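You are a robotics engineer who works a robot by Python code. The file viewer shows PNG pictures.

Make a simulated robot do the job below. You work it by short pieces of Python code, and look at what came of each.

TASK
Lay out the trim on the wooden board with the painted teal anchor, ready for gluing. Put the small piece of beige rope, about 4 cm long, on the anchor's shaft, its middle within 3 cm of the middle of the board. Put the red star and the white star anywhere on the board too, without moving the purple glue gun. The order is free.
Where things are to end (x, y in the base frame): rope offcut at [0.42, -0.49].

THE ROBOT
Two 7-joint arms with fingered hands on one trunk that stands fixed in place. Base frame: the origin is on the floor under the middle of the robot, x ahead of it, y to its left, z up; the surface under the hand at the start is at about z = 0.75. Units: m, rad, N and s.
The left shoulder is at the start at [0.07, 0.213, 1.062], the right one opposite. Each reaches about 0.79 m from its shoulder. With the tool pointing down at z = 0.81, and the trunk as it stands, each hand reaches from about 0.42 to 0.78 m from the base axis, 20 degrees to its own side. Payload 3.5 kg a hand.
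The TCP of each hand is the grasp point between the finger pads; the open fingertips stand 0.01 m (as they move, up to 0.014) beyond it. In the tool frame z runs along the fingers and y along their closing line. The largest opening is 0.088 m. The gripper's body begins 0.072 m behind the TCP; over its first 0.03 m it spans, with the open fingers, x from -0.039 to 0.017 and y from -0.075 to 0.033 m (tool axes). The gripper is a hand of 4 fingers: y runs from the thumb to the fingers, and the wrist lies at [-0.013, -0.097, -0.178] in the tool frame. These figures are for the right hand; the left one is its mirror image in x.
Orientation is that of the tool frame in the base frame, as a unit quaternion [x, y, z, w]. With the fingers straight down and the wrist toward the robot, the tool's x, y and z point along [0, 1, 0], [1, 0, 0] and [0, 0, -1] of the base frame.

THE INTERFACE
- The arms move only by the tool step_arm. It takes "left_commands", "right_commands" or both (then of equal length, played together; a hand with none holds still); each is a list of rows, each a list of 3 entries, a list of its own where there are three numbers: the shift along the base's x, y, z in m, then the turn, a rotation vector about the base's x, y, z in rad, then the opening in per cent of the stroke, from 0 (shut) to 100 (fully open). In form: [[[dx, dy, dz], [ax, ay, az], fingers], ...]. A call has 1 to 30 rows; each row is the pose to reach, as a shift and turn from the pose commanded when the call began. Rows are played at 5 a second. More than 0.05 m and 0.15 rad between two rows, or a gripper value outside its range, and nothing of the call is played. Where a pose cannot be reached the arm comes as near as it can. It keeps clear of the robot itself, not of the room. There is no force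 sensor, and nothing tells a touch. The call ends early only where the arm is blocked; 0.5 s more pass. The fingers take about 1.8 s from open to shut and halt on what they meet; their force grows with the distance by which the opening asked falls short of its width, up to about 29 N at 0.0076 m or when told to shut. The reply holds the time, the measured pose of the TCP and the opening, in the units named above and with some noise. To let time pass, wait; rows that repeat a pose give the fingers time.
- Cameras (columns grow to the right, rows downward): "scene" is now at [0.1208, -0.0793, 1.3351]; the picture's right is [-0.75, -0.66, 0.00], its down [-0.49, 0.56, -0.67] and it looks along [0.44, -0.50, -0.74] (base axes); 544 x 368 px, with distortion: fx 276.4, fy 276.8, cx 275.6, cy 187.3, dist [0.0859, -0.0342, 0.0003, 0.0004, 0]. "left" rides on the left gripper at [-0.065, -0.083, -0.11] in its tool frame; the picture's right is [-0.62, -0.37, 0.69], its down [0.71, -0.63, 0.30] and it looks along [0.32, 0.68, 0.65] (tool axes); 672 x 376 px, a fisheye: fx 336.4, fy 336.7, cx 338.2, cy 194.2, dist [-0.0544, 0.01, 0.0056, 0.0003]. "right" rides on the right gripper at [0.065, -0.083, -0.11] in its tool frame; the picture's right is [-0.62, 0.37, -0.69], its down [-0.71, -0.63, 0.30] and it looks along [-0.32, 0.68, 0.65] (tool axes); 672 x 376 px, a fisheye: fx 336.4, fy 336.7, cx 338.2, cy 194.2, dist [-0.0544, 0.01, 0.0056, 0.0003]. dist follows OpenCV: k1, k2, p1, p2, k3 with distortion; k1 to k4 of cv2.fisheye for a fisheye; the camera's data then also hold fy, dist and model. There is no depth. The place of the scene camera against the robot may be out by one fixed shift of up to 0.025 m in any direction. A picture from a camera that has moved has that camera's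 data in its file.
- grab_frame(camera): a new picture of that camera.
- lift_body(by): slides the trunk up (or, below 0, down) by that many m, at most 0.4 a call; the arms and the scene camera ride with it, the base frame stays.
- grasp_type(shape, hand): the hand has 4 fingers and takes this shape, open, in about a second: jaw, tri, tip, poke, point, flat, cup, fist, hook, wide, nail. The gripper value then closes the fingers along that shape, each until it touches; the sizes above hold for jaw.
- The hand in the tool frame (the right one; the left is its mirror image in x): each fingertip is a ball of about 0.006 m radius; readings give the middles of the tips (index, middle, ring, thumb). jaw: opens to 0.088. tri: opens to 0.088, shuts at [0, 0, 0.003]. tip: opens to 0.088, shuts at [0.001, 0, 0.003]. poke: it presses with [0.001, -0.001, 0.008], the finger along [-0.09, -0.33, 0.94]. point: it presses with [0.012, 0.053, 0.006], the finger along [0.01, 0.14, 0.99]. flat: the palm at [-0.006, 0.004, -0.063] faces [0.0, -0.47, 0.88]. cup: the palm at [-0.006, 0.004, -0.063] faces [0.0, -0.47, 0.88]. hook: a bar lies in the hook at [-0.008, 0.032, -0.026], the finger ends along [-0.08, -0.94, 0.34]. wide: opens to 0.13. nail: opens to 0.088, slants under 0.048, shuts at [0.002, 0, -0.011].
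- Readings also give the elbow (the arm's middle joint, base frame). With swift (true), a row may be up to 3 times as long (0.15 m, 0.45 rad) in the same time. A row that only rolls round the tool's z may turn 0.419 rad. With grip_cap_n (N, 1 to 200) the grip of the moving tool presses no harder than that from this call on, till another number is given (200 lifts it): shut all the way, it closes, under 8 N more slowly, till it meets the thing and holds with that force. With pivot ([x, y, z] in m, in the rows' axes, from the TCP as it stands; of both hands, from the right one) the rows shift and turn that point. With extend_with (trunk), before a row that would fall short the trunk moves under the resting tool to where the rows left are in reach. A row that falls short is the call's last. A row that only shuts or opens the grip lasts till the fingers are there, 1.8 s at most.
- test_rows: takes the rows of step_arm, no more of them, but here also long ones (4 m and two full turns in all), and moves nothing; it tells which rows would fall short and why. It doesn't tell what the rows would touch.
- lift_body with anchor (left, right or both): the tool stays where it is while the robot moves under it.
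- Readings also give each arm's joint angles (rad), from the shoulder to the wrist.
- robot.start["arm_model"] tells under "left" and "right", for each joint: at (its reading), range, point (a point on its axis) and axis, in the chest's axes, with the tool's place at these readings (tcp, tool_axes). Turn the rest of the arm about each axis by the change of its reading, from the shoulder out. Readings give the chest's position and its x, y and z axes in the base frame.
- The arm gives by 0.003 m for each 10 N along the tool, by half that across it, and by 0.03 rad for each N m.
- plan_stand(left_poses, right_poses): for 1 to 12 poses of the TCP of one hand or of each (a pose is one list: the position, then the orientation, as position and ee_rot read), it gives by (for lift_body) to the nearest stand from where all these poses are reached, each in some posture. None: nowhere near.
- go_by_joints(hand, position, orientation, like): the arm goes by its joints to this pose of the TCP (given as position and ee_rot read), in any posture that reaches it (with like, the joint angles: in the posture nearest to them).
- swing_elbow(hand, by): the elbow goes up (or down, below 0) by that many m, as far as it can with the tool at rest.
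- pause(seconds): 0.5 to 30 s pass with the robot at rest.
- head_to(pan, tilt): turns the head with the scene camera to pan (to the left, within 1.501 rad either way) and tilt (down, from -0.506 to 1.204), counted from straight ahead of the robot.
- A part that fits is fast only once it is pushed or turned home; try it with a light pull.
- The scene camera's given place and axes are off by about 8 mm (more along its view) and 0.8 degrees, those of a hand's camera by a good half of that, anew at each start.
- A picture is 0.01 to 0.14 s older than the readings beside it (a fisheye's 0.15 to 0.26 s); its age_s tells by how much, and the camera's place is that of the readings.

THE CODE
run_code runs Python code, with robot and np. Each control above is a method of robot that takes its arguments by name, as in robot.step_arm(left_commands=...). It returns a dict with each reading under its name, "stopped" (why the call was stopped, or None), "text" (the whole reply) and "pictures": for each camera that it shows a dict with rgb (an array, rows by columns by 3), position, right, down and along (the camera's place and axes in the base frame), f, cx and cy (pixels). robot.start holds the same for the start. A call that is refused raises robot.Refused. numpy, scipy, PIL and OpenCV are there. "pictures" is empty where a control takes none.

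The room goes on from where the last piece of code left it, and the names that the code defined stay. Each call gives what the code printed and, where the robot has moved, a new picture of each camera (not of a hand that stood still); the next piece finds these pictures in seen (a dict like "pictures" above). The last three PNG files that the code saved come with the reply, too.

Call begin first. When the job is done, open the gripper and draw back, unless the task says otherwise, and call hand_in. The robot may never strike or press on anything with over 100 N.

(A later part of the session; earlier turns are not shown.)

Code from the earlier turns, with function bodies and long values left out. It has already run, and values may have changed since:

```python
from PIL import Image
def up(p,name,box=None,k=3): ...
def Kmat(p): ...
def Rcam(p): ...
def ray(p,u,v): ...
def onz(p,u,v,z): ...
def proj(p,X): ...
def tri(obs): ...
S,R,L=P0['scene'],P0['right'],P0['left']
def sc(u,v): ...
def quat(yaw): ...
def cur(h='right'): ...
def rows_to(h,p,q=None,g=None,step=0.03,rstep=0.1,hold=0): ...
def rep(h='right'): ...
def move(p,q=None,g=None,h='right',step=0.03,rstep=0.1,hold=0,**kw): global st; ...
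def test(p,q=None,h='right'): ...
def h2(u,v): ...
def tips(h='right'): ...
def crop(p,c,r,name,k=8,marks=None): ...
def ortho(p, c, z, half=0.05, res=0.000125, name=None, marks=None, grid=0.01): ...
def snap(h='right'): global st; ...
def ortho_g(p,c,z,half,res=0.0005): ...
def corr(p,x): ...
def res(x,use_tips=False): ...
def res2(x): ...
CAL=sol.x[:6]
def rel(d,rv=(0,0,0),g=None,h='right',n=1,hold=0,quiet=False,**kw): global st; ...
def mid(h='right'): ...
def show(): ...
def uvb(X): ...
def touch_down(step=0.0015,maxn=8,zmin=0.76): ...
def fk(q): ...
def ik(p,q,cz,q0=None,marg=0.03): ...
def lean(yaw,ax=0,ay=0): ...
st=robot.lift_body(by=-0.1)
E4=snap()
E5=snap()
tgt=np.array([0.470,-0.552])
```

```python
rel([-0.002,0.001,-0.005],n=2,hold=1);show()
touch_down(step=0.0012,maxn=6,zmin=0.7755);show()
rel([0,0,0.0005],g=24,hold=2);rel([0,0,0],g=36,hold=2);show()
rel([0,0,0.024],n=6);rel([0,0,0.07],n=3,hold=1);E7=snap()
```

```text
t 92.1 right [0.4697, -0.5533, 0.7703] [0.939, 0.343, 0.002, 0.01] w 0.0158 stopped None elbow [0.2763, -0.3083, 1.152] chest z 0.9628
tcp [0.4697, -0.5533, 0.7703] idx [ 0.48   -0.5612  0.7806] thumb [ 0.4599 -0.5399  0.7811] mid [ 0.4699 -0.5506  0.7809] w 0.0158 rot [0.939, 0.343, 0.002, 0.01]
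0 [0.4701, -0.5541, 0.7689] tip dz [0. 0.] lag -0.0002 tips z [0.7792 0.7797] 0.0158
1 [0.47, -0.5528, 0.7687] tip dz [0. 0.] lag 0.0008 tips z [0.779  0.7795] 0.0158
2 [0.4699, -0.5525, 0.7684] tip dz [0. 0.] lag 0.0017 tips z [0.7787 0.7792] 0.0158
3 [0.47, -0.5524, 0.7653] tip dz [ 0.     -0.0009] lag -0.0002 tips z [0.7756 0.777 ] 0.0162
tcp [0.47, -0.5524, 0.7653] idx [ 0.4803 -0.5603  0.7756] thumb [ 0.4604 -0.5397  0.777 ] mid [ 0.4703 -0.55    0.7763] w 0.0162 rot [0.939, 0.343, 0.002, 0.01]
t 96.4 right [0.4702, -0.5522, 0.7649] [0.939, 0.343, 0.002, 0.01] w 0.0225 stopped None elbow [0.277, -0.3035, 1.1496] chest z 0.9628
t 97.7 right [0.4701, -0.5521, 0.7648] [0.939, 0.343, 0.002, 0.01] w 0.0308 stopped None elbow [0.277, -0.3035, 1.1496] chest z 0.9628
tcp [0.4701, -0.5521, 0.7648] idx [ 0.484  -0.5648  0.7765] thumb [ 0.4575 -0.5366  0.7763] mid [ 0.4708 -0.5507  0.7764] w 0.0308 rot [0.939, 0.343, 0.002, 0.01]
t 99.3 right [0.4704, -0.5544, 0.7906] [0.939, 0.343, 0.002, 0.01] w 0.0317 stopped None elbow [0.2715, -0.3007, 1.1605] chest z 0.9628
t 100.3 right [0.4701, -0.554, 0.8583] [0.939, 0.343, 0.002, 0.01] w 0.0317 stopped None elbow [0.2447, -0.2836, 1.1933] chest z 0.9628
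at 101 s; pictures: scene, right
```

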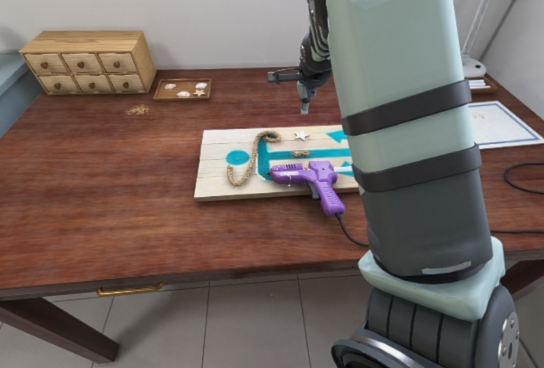

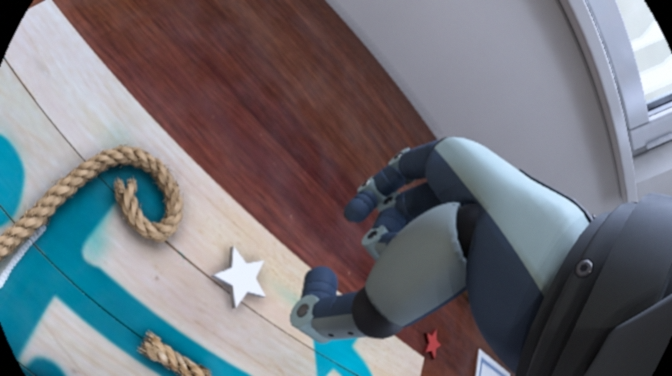

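```python
test([0.327,-0.805,0.746],lean(-64,-1))
move([0.327,-0.80,0.845],lean(-64,-1),g=42,step=0.025);F1=snap()
move([0.327,-0.805,0.805],lean(-64,-1),step=0.01);F2=snap();show()
Image.fromarray(np.hstack([ortho(corr(a,CAL),(0.33,-0.795),0.7555,half=0.05,res=0.00015,marks=[tips()[0],tips()[3]]) for a in (F1,F2)])).save('a.png')
```

```text
every row is in reach
right fingertips at the last pose, as now bent (base frame): [[0.337, -0.824, 0.759], [0.319, -0.804, 0.787], [0.305, -0.807, 0.795], [0.318, -0.783, 0.758]]
t 103.8 right [0.3263, -0.7986, 0.8464] [0.975, 0.224, 0.001, 0.007] w 0.0377 stopped None elbow [0.175, -0.4484, 1.1074] chest z 0.9619
t 105.9 right [0.3283, -0.8057, 0.8062] [0.975, 0.223, 0.002, 0.01] w 0.0377 stopped None elbow [0.1807, -0.4593, 1.0882] chest z 0.9619
tcp [0.3283, -0.8057, 0.8062] idx [ 0.3393 -0.8276  0.818 ] thumb [ 0.3194 -0.783   0.8159] mid [ 0.3294 -0.8053  0.817 ] w 0.0377 rot [0.975, 0.223, 0.002, 0.01]
at 106 s; pictures: scene, right, a.png
```

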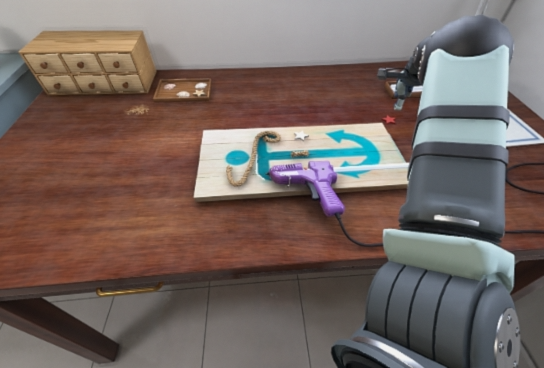

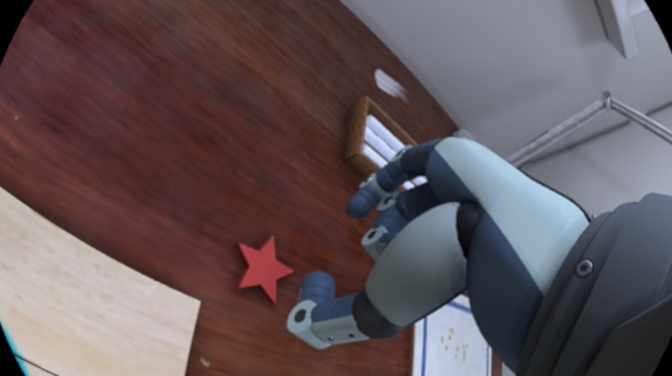

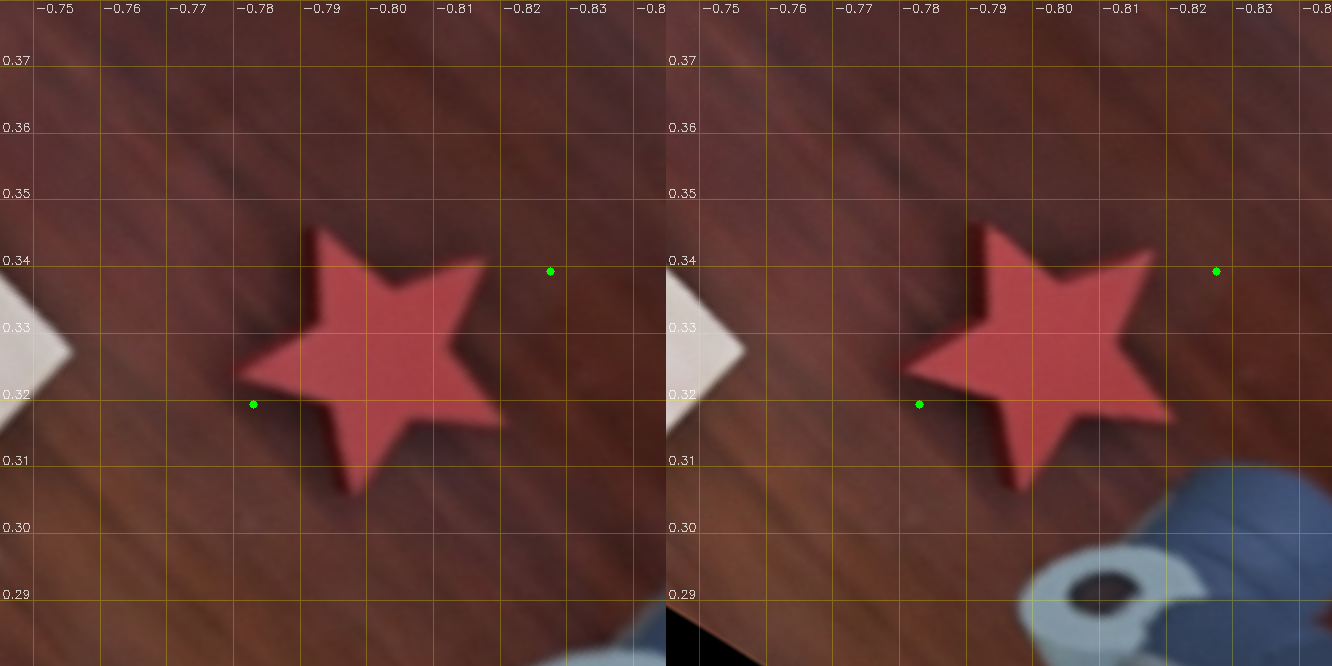

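```python
tgt=np.array([0.3232,-0.8042])
rel(np.r_[tgt-mid()[:2],-0.03],n=5,hold=1);show();F3=snap()
rel(np.r_[tgt-mid()[:2],0.758-st['right_position'][2]],n=4,hold=1);show();F4=snap()
Image.fromarray(np.hstack([ortho(corr(a,CAL),(0.327,-0.80),0.7555,half=0.04,res=0.000125,marks=[tips()[0],tips()[3]]) for a in (F3,F4)])).save('a.png')
```

```text
t 108.3 right [0.322, -0.8043, 0.7769] [0.975, 0.223, 0.002, 0.01] w 0.0377 stopped None elbow [0.1808, -0.4601, 1.0787] chest z 0.9619
tcp [0.322, -0.8043, 0.7769] idx [ 0.333  -0.8262  0.7887] thumb [ 0.3131 -0.7816  0.7866] mid [ 0.3231 -0.8039  0.7877] w 0.0377 rot [0.975, 0.223, 0.002, 0.01]
t 109.9 right [0.3213, -0.8039, 0.7565] [0.975, 0.223, 0.001, 0.01] w 0.0377 stopped None elbow [0.1828, -0.4663, 1.0637] chest z 0.9619
tcp [0.3213, -0.8039, 0.7565] idx [ 0.3324 -0.8258  0.7683] thumb [ 0.3124 -0.7812  0.7662] mid [ 0.3224 -0.8035  0.7673] w 0.0377 rot [0.975, 0.223, 0.001, 0.01]
at 110 s; pictures: scene, right, a.png
```

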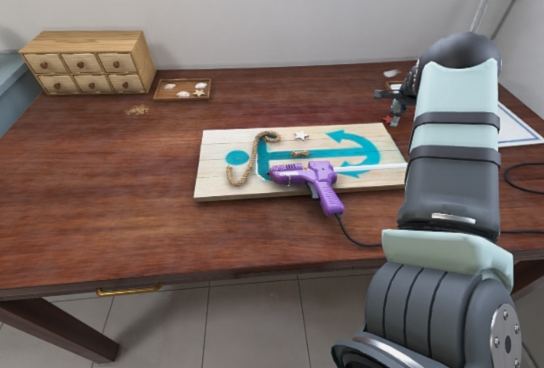

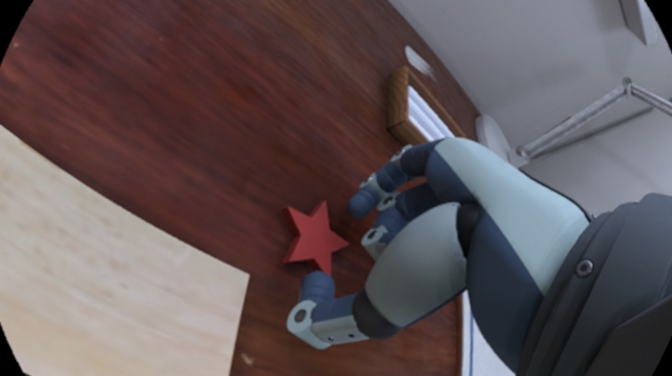

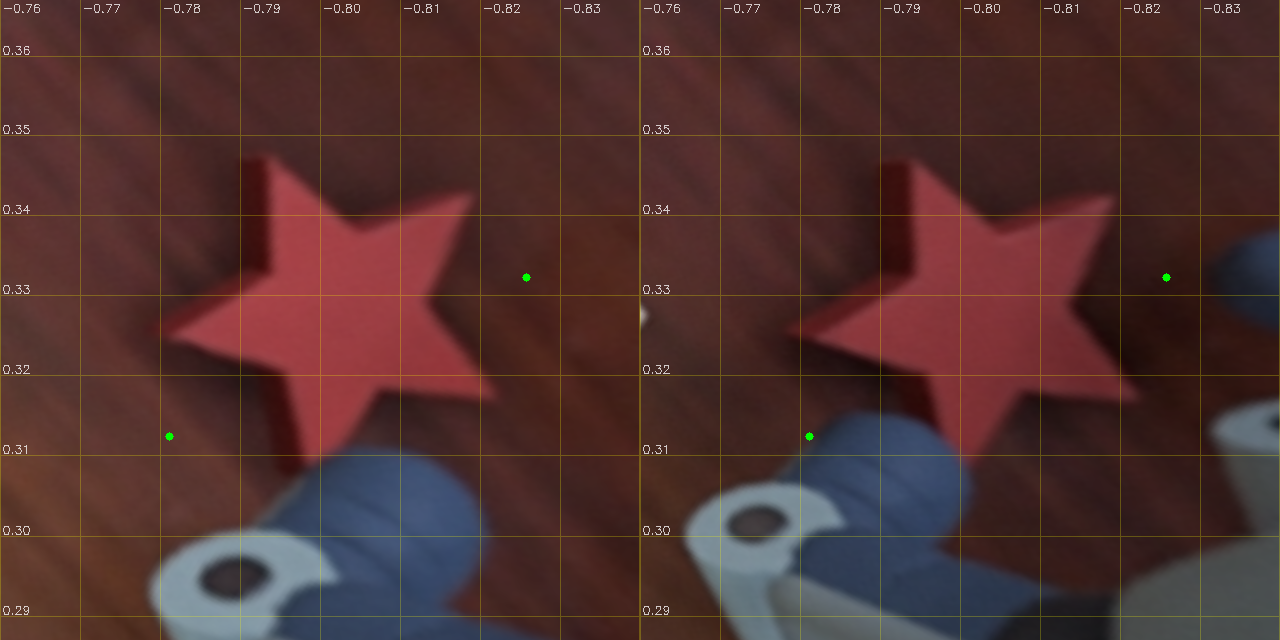

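```python
tgt=np.array([0.3226,-0.8054])
rel(np.r_[tgt-mid()[:2],0.749-st['right_position'][2]],(lean(-64,0)*cur()[1].inv()).as_rotvec(),n=3,hold=1);show()
touch_down(step=0.0012,maxn=6,zmin=0.7545);show()
F5=snap();crop(corr(F5,CAL),(330,240),90,'a.png',k=4)
```

```text
t 111.3 right [0.3222, -0.8061, 0.749] [0.974, 0.228, 0.002, 0.001] w 0.0377 stopped None elbow [0.1825, -0.4693, 1.0506] chest z 0.9619
tcp [0.3222, -0.8061, 0.749] idx [ 0.3335 -0.8281  0.7604] thumb [ 0.3131 -0.7837  0.7591] mid [ 0.3233 -0.8059  0.7598] w 0.0377 rot [0.974, 0.228, 0.002, 0.001]
0 [0.322, -0.8072, 0.7474] tip dz [0. 0.] lag -0.0004 tips z [0.7588 0.7575] 0.0377
1 [0.3226, -0.8065, 0.7465] tip dz [0. 0.] lag -0.0001 tips z [0.7579 0.7566] 0.0377
2 [0.3233, -0.8062, 0.7464] tip dz [-0.0002  0.    ] lag 0.0010 tips z [0.758  0.7565] 0.0377
3 [0.3238, -0.8063, 0.7459] tip dz [-0.0002 -0.0018] lag 0.0017 tips z [0.7576 0.7577] 0.0396
tcp [0.3238, -0.8063, 0.7459] idx [ 0.335  -0.8274  0.7576] thumb [ 0.3127 -0.7839  0.7577] mid [ 0.3238 -0.8056  0.7576] w 0.0396 rot [0.974, 0.226, 0.003, 0.003]
at 114 s; pictures: scene, right, a.png
```

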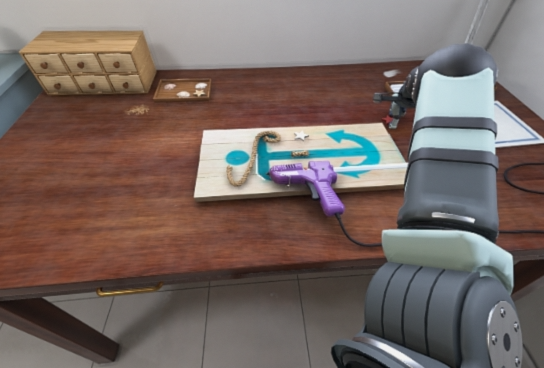

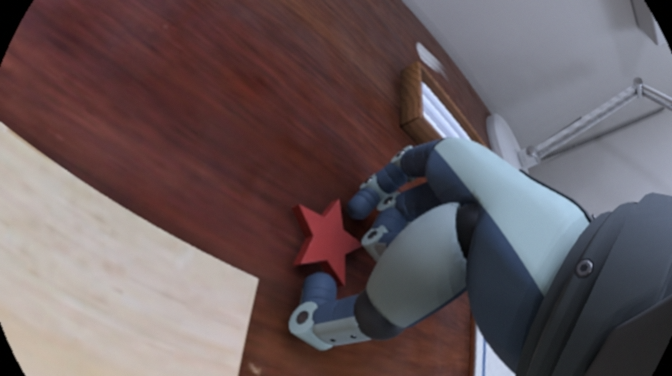

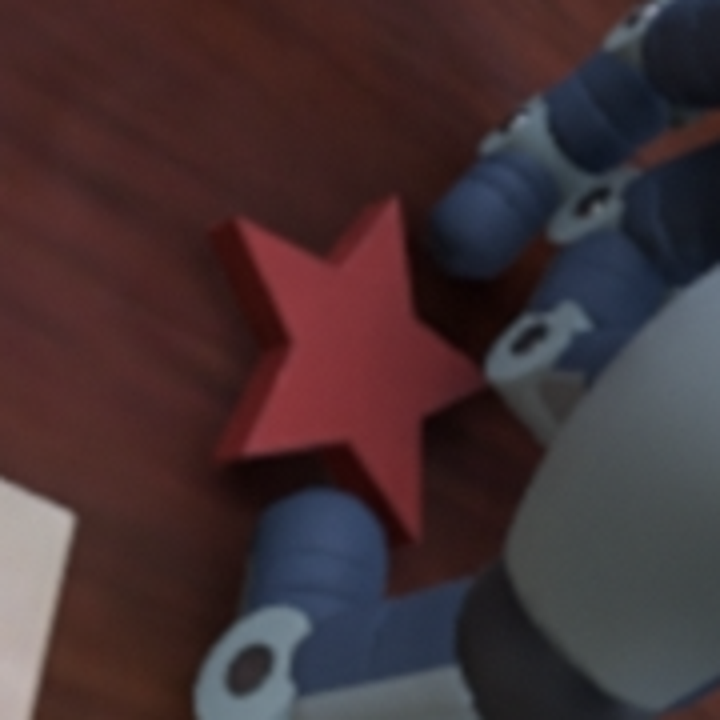

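```python
rel([0,0,0],g=0,grip_cap_n=5);show()
rel([0,0,0],g=0,hold=3);show()
F6=snap()
rel([0,0,0.024],n=4,hold=1);show()
F7=snap()
crop(corr(F6,CAL),(330,240),90,'a.png',k=4);crop(corr(F7,CAL),(330,240),90,'b.png',k=4)
```

```text
t 115.2 right [0.3222, -0.8084, 0.7465] [0.974, 0.226, 0.003, 0.003] w 0.0278 stopped None elbow [0.181, -0.4736, 1.0503] chest z 0.9619
tcp [0.3222, -0.8084, 0.7465] idx [ 0.3316 -0.8233  0.7576] thumb [ 0.3131 -0.7896  0.7579] mid [ 0.3224 -0.8065  0.7577] w 0.0278 rot [0.974, 0.226, 0.003, 0.003]
t 116.5 right [0.3231, -0.8078, 0.7464] [0.974, 0.227, 0.002, 0.001] w 0.0178 stopped None elbow [0.181, -0.4736, 1.0503] chest z 0.9619
tcp [0.3231, -0.8078, 0.7464] idx [ 0.3318 -0.8204  0.7573] thumb [ 0.3175 -0.7924  0.7575] mid [ 0.3246 -0.8064  0.7574] w 0.0178 rot [0.974, 0.227, 0.002, 0.001]
t 118.3 right [0.3229, -0.8074, 0.7687] [0.974, 0.227, 0.002, 0.001] w 0.0174 stopped None elbow [0.1826, -0.4664, 1.0652] chest z 0.9619
tcp [0.3229, -0.8074, 0.7687] idx [ 0.3316 -0.82    0.7796] thumb [ 0.3177 -0.792   0.7796] mid [ 0.3247 -0.806   0.7796] w 0.0174 rot [0.974, 0.227, 0.002, 0.001]
at 119 s; pictures: scene, right, a.png, b.png
```

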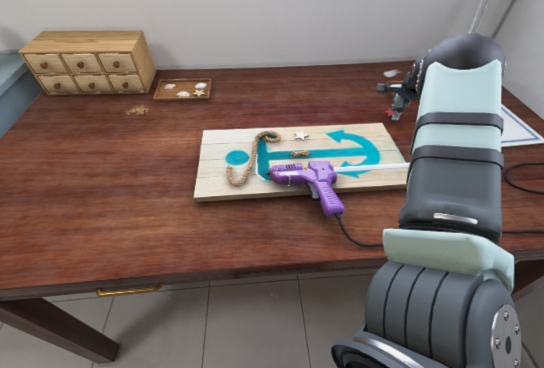

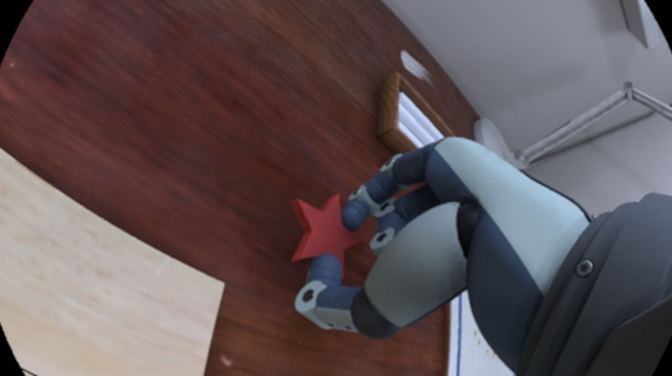

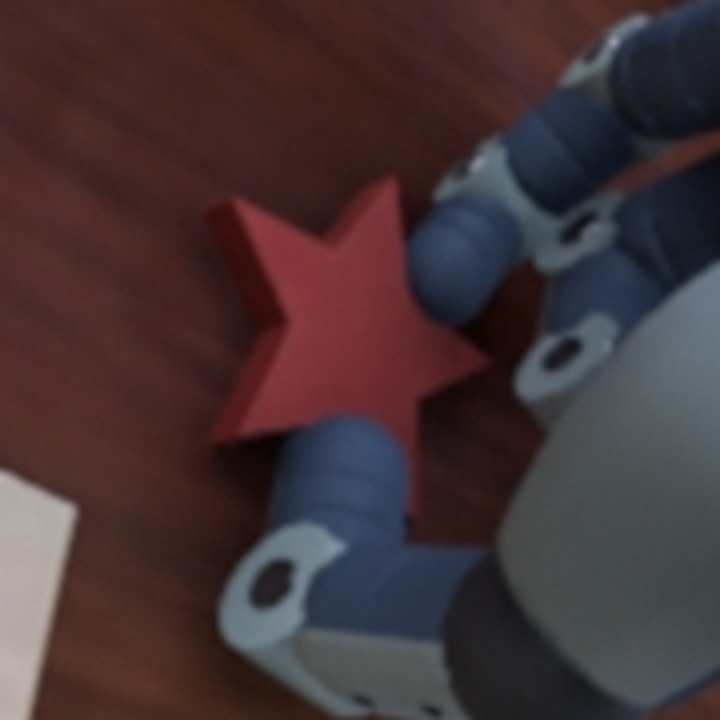

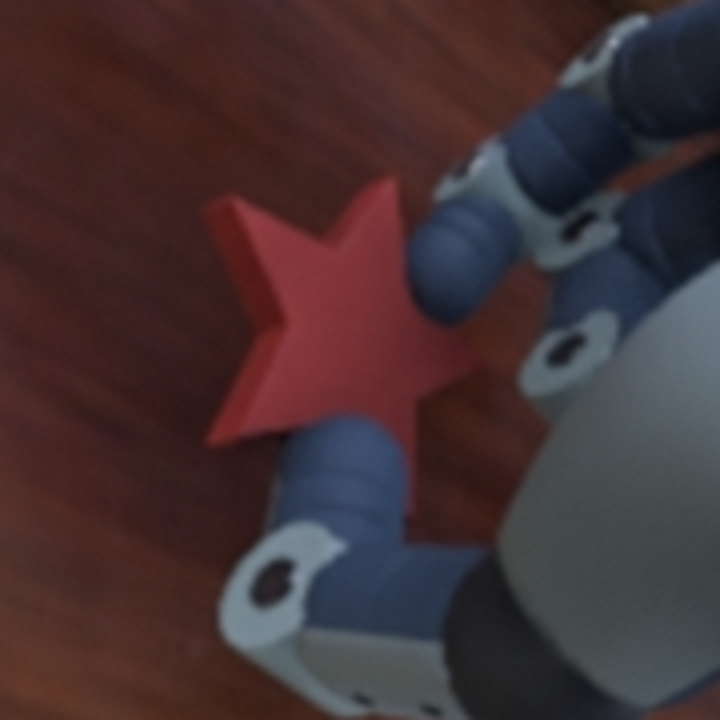

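```python
rel([0,0,0.036],n=5);
tgt=np.array([0.400,-0.595])
rel(np.r_[tgt-mid()[:2],0],n=16,hold=1);show()
rel(np.r_[tgt-mid()[:2],0.776-st['right_position'][2]],n=6,hold=1);show()
F8=snap()
```

```text
t 120.1 right [0.3216, -0.8056, 0.8043] [0.974, 0.227, 0.003, 0.001] w 0.0174 stopped None elbow [0.1741, -0.4621, 1.0853] chest z 0.9619
t 123.8 right [0.3988, -0.5984, 0.8051] [0.974, 0.227, 0.002, 0.001] w 0.0174 stopped None elbow [0.2368, -0.3182, 1.1808] chest z 0.9608
tcp [0.3988, -0.5984, 0.8051] idx [ 0.4075 -0.611   0.816 ] thumb [ 0.3936 -0.583   0.816 ] mid [ 0.4006 -0.597   0.816 ] w 0.0174 rot [0.974, 0.227, 0.002, 0.001]
t 125.4 right [0.3976, -0.5956, 0.776] [0.974, 0.227, 0.002, 0.001] w 0.0174 stopped None elbow [0.2495, -0.3265, 1.1641] chest z 0.9608
tcp [0.3976, -0.5956, 0.776] idx [ 0.4063 -0.6082  0.7869] thumb [ 0.3924 -0.5802  0.7869] mid [ 0.3994 -0.5942  0.7869] w 0.0174 rot [0.974, 0.227, 0.002, 0.001]
at 126 s; pictures: scene, right
```

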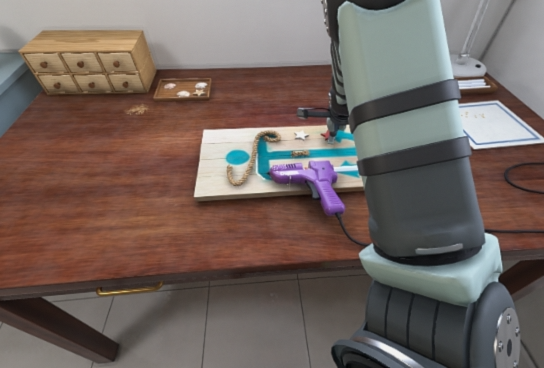

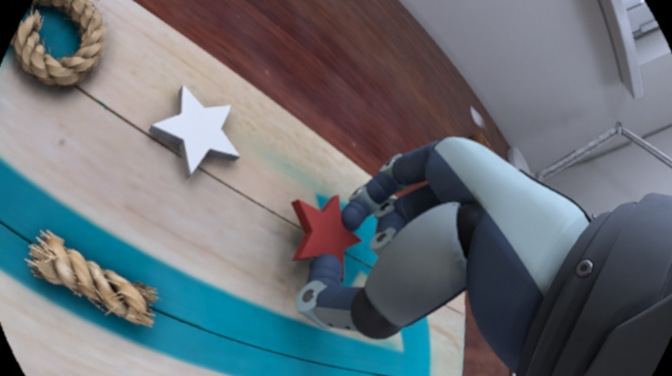

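```python
rel([0,0,-0.005],n=2,hold=1);show()
touch_down(step=0.0012,maxn=6,zmin=0.7755);show()
rel([0,0,0.0005],g=26,hold=2);rel([0,0,0],g=37,hold=2);show()
rel([0,0,0.024],n=6);rel([0,0,0.07],n=3,hold=1);F9=snap()
```

```text
t 126.7 right [0.3986, -0.5947, 0.7714] [0.974, 0.227, 0.002, 0.001] w 0.0169 stopped None elbow [0.2527, -0.3292, 1.164] chest z 0.9608
tcp [0.3986, -0.5947, 0.7714] idx [ 0.408  -0.6055  0.7821] thumb [ 0.3934 -0.5793  0.7823] mid [ 0.4007 -0.5924  0.7822] w 0.0169 rot [0.974, 0.227, 0.002, 0.001]
0 [0.3979, -0.5955, 0.7685] tip dz [ 0.     -0.0014] lag -0.0017 tips z [0.7792 0.7808] 0.016
tcp [0.3979, -0.5955, 0.7685] idx [ 0.4073 -0.6063  0.7792] thumb [ 0.3917 -0.58    0.7808] mid [ 0.3995 -0.5932  0.78  ] w 0.016 rot [0.974, 0.227, 0.002, 0.001]
t 128.9 right [0.3984, -0.5958, 0.7702] [0.974, 0.227, 0.002, 0.001] w 0.0234 stopped None elbow [0.2561, -0.3259, 1.1636] chest z 0.9608
t 130.1 right [0.3984, -0.5958, 0.7702] [0.974, 0.227, 0.002, 0.001] w 0.0316 stopped None elbow [0.2561, -0.3259, 1.1636] chest z 0.9608
tcp [0.3984, -0.5958, 0.7702] idx [ 0.4087 -0.6145  0.78  ] thumb [ 0.3896 -0.5748  0.7822] mid [ 0.3991 -0.5946  0.7811] w 0.0316 rot [0.974, 0.227, 0.002, 0.001]
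t 131.6 right [0.3984, -0.5948, 0.7935] [0.974, 0.227, 0.002, 0.002] w 0.0316 stopped None elbow [0.2455, -0.3207, 1.1737] chest z 0.9608
t 132.8 right [0.3979, -0.5937, 0.8638] [0.974, 0.227, 0.002, 0.001] w 0.0316 stopped None elbow [0.2221, -0.2987, 1.2067] chest z 0.9608
at 133 s; pictures: scene, right
```

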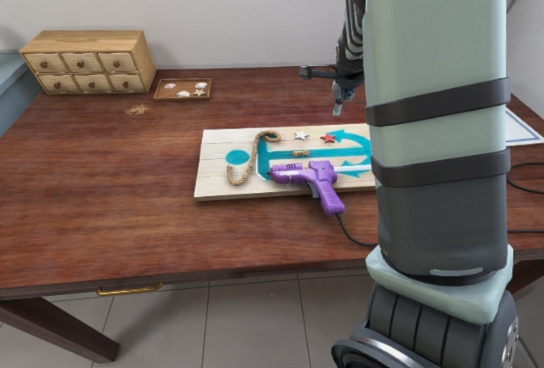

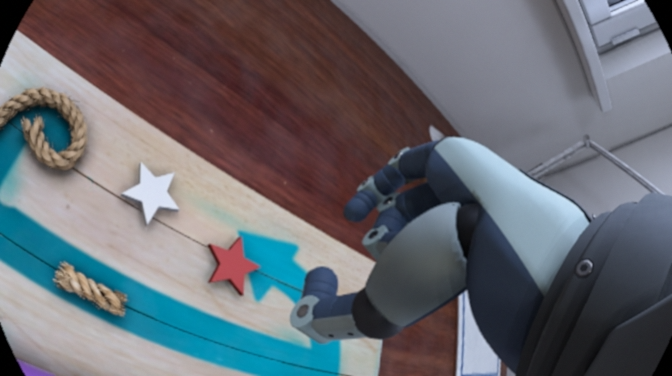

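```python
st=robot.lift_body(by=0.1)
move([0.3129,-0.4563,0.9784],quat(0),g=100,grip_cap_n=200,hold=3)
st=robot.pause(seconds=2)
G=snap();S2=robot.grab_frame(camera='scene')['pictures']['scene']
print(S2['position'],S['position'])
Image.fromarray(np.hstack([ortho(corr(a,CAL),(0.43,-0.48),0.775,half=0.2,res=0.00055,grid=0.05,marks=[(0.42,-0.49)]) for a in (R,G)])).save('a.png')
Image.fromarray(np.hstack([S['rgb'],S2['rgb']])).resize((1632,552),Image.BICUBIC).save('b.png')
```

```text
t 138.3 right [0.3128, -0.4567, 0.9809] [0.707, 0.708, 0.0, -0.002] w 0.0792 stopped None elbow [0.192, -0.2708, 1.3256] chest z 1.062
[ 0.1205 -0.0783  1.3351] [ 0.1208 -0.0793  1.3351]
at 143 s; pictures: scene, right, left, a.png, b.png
```

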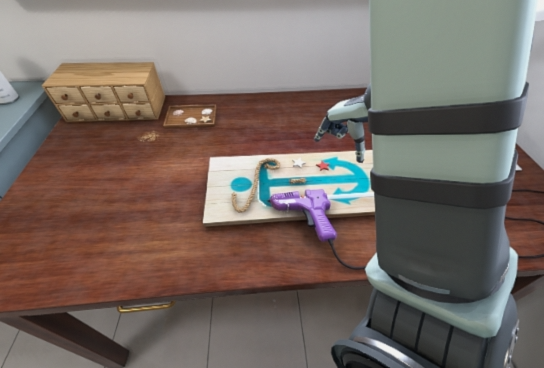

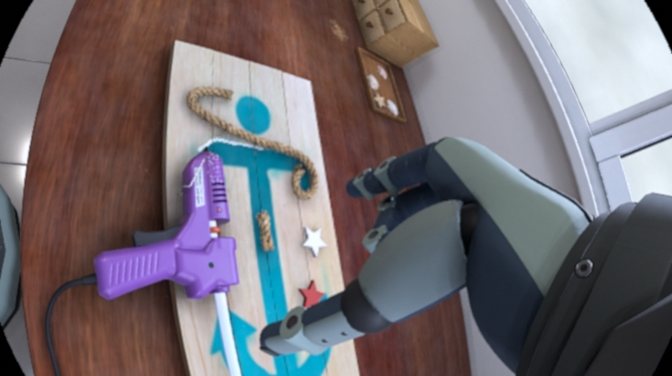

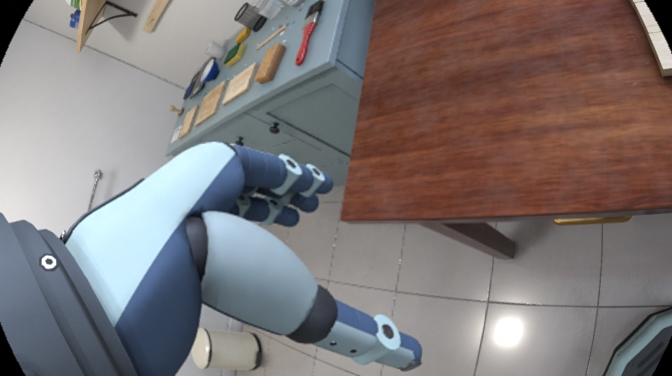

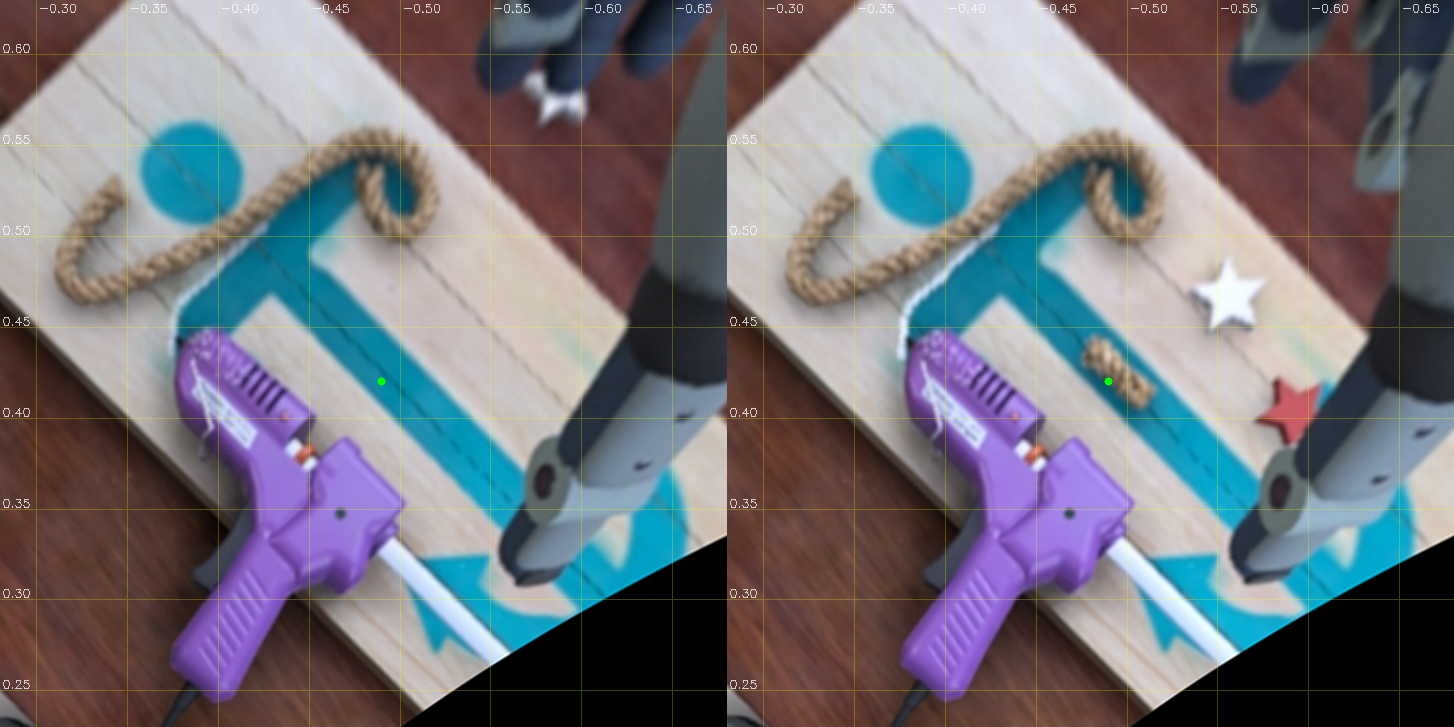

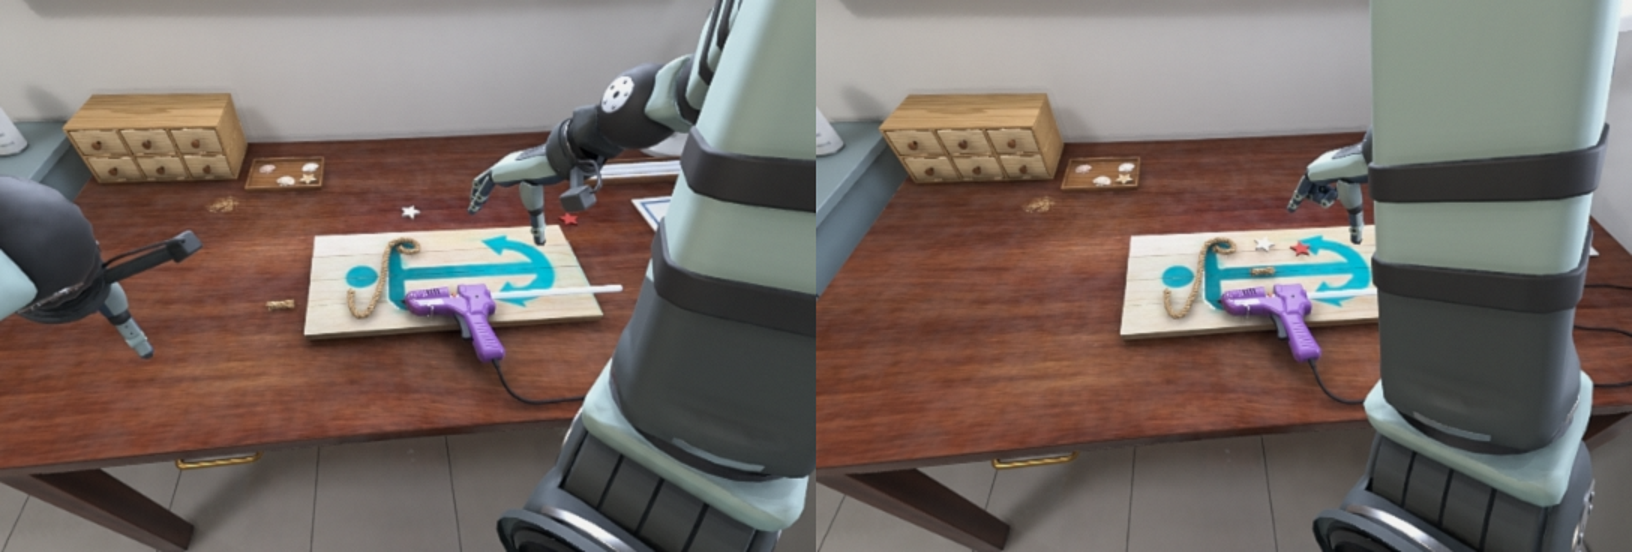

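Request:
hand_in()

```text
Handed in.
```

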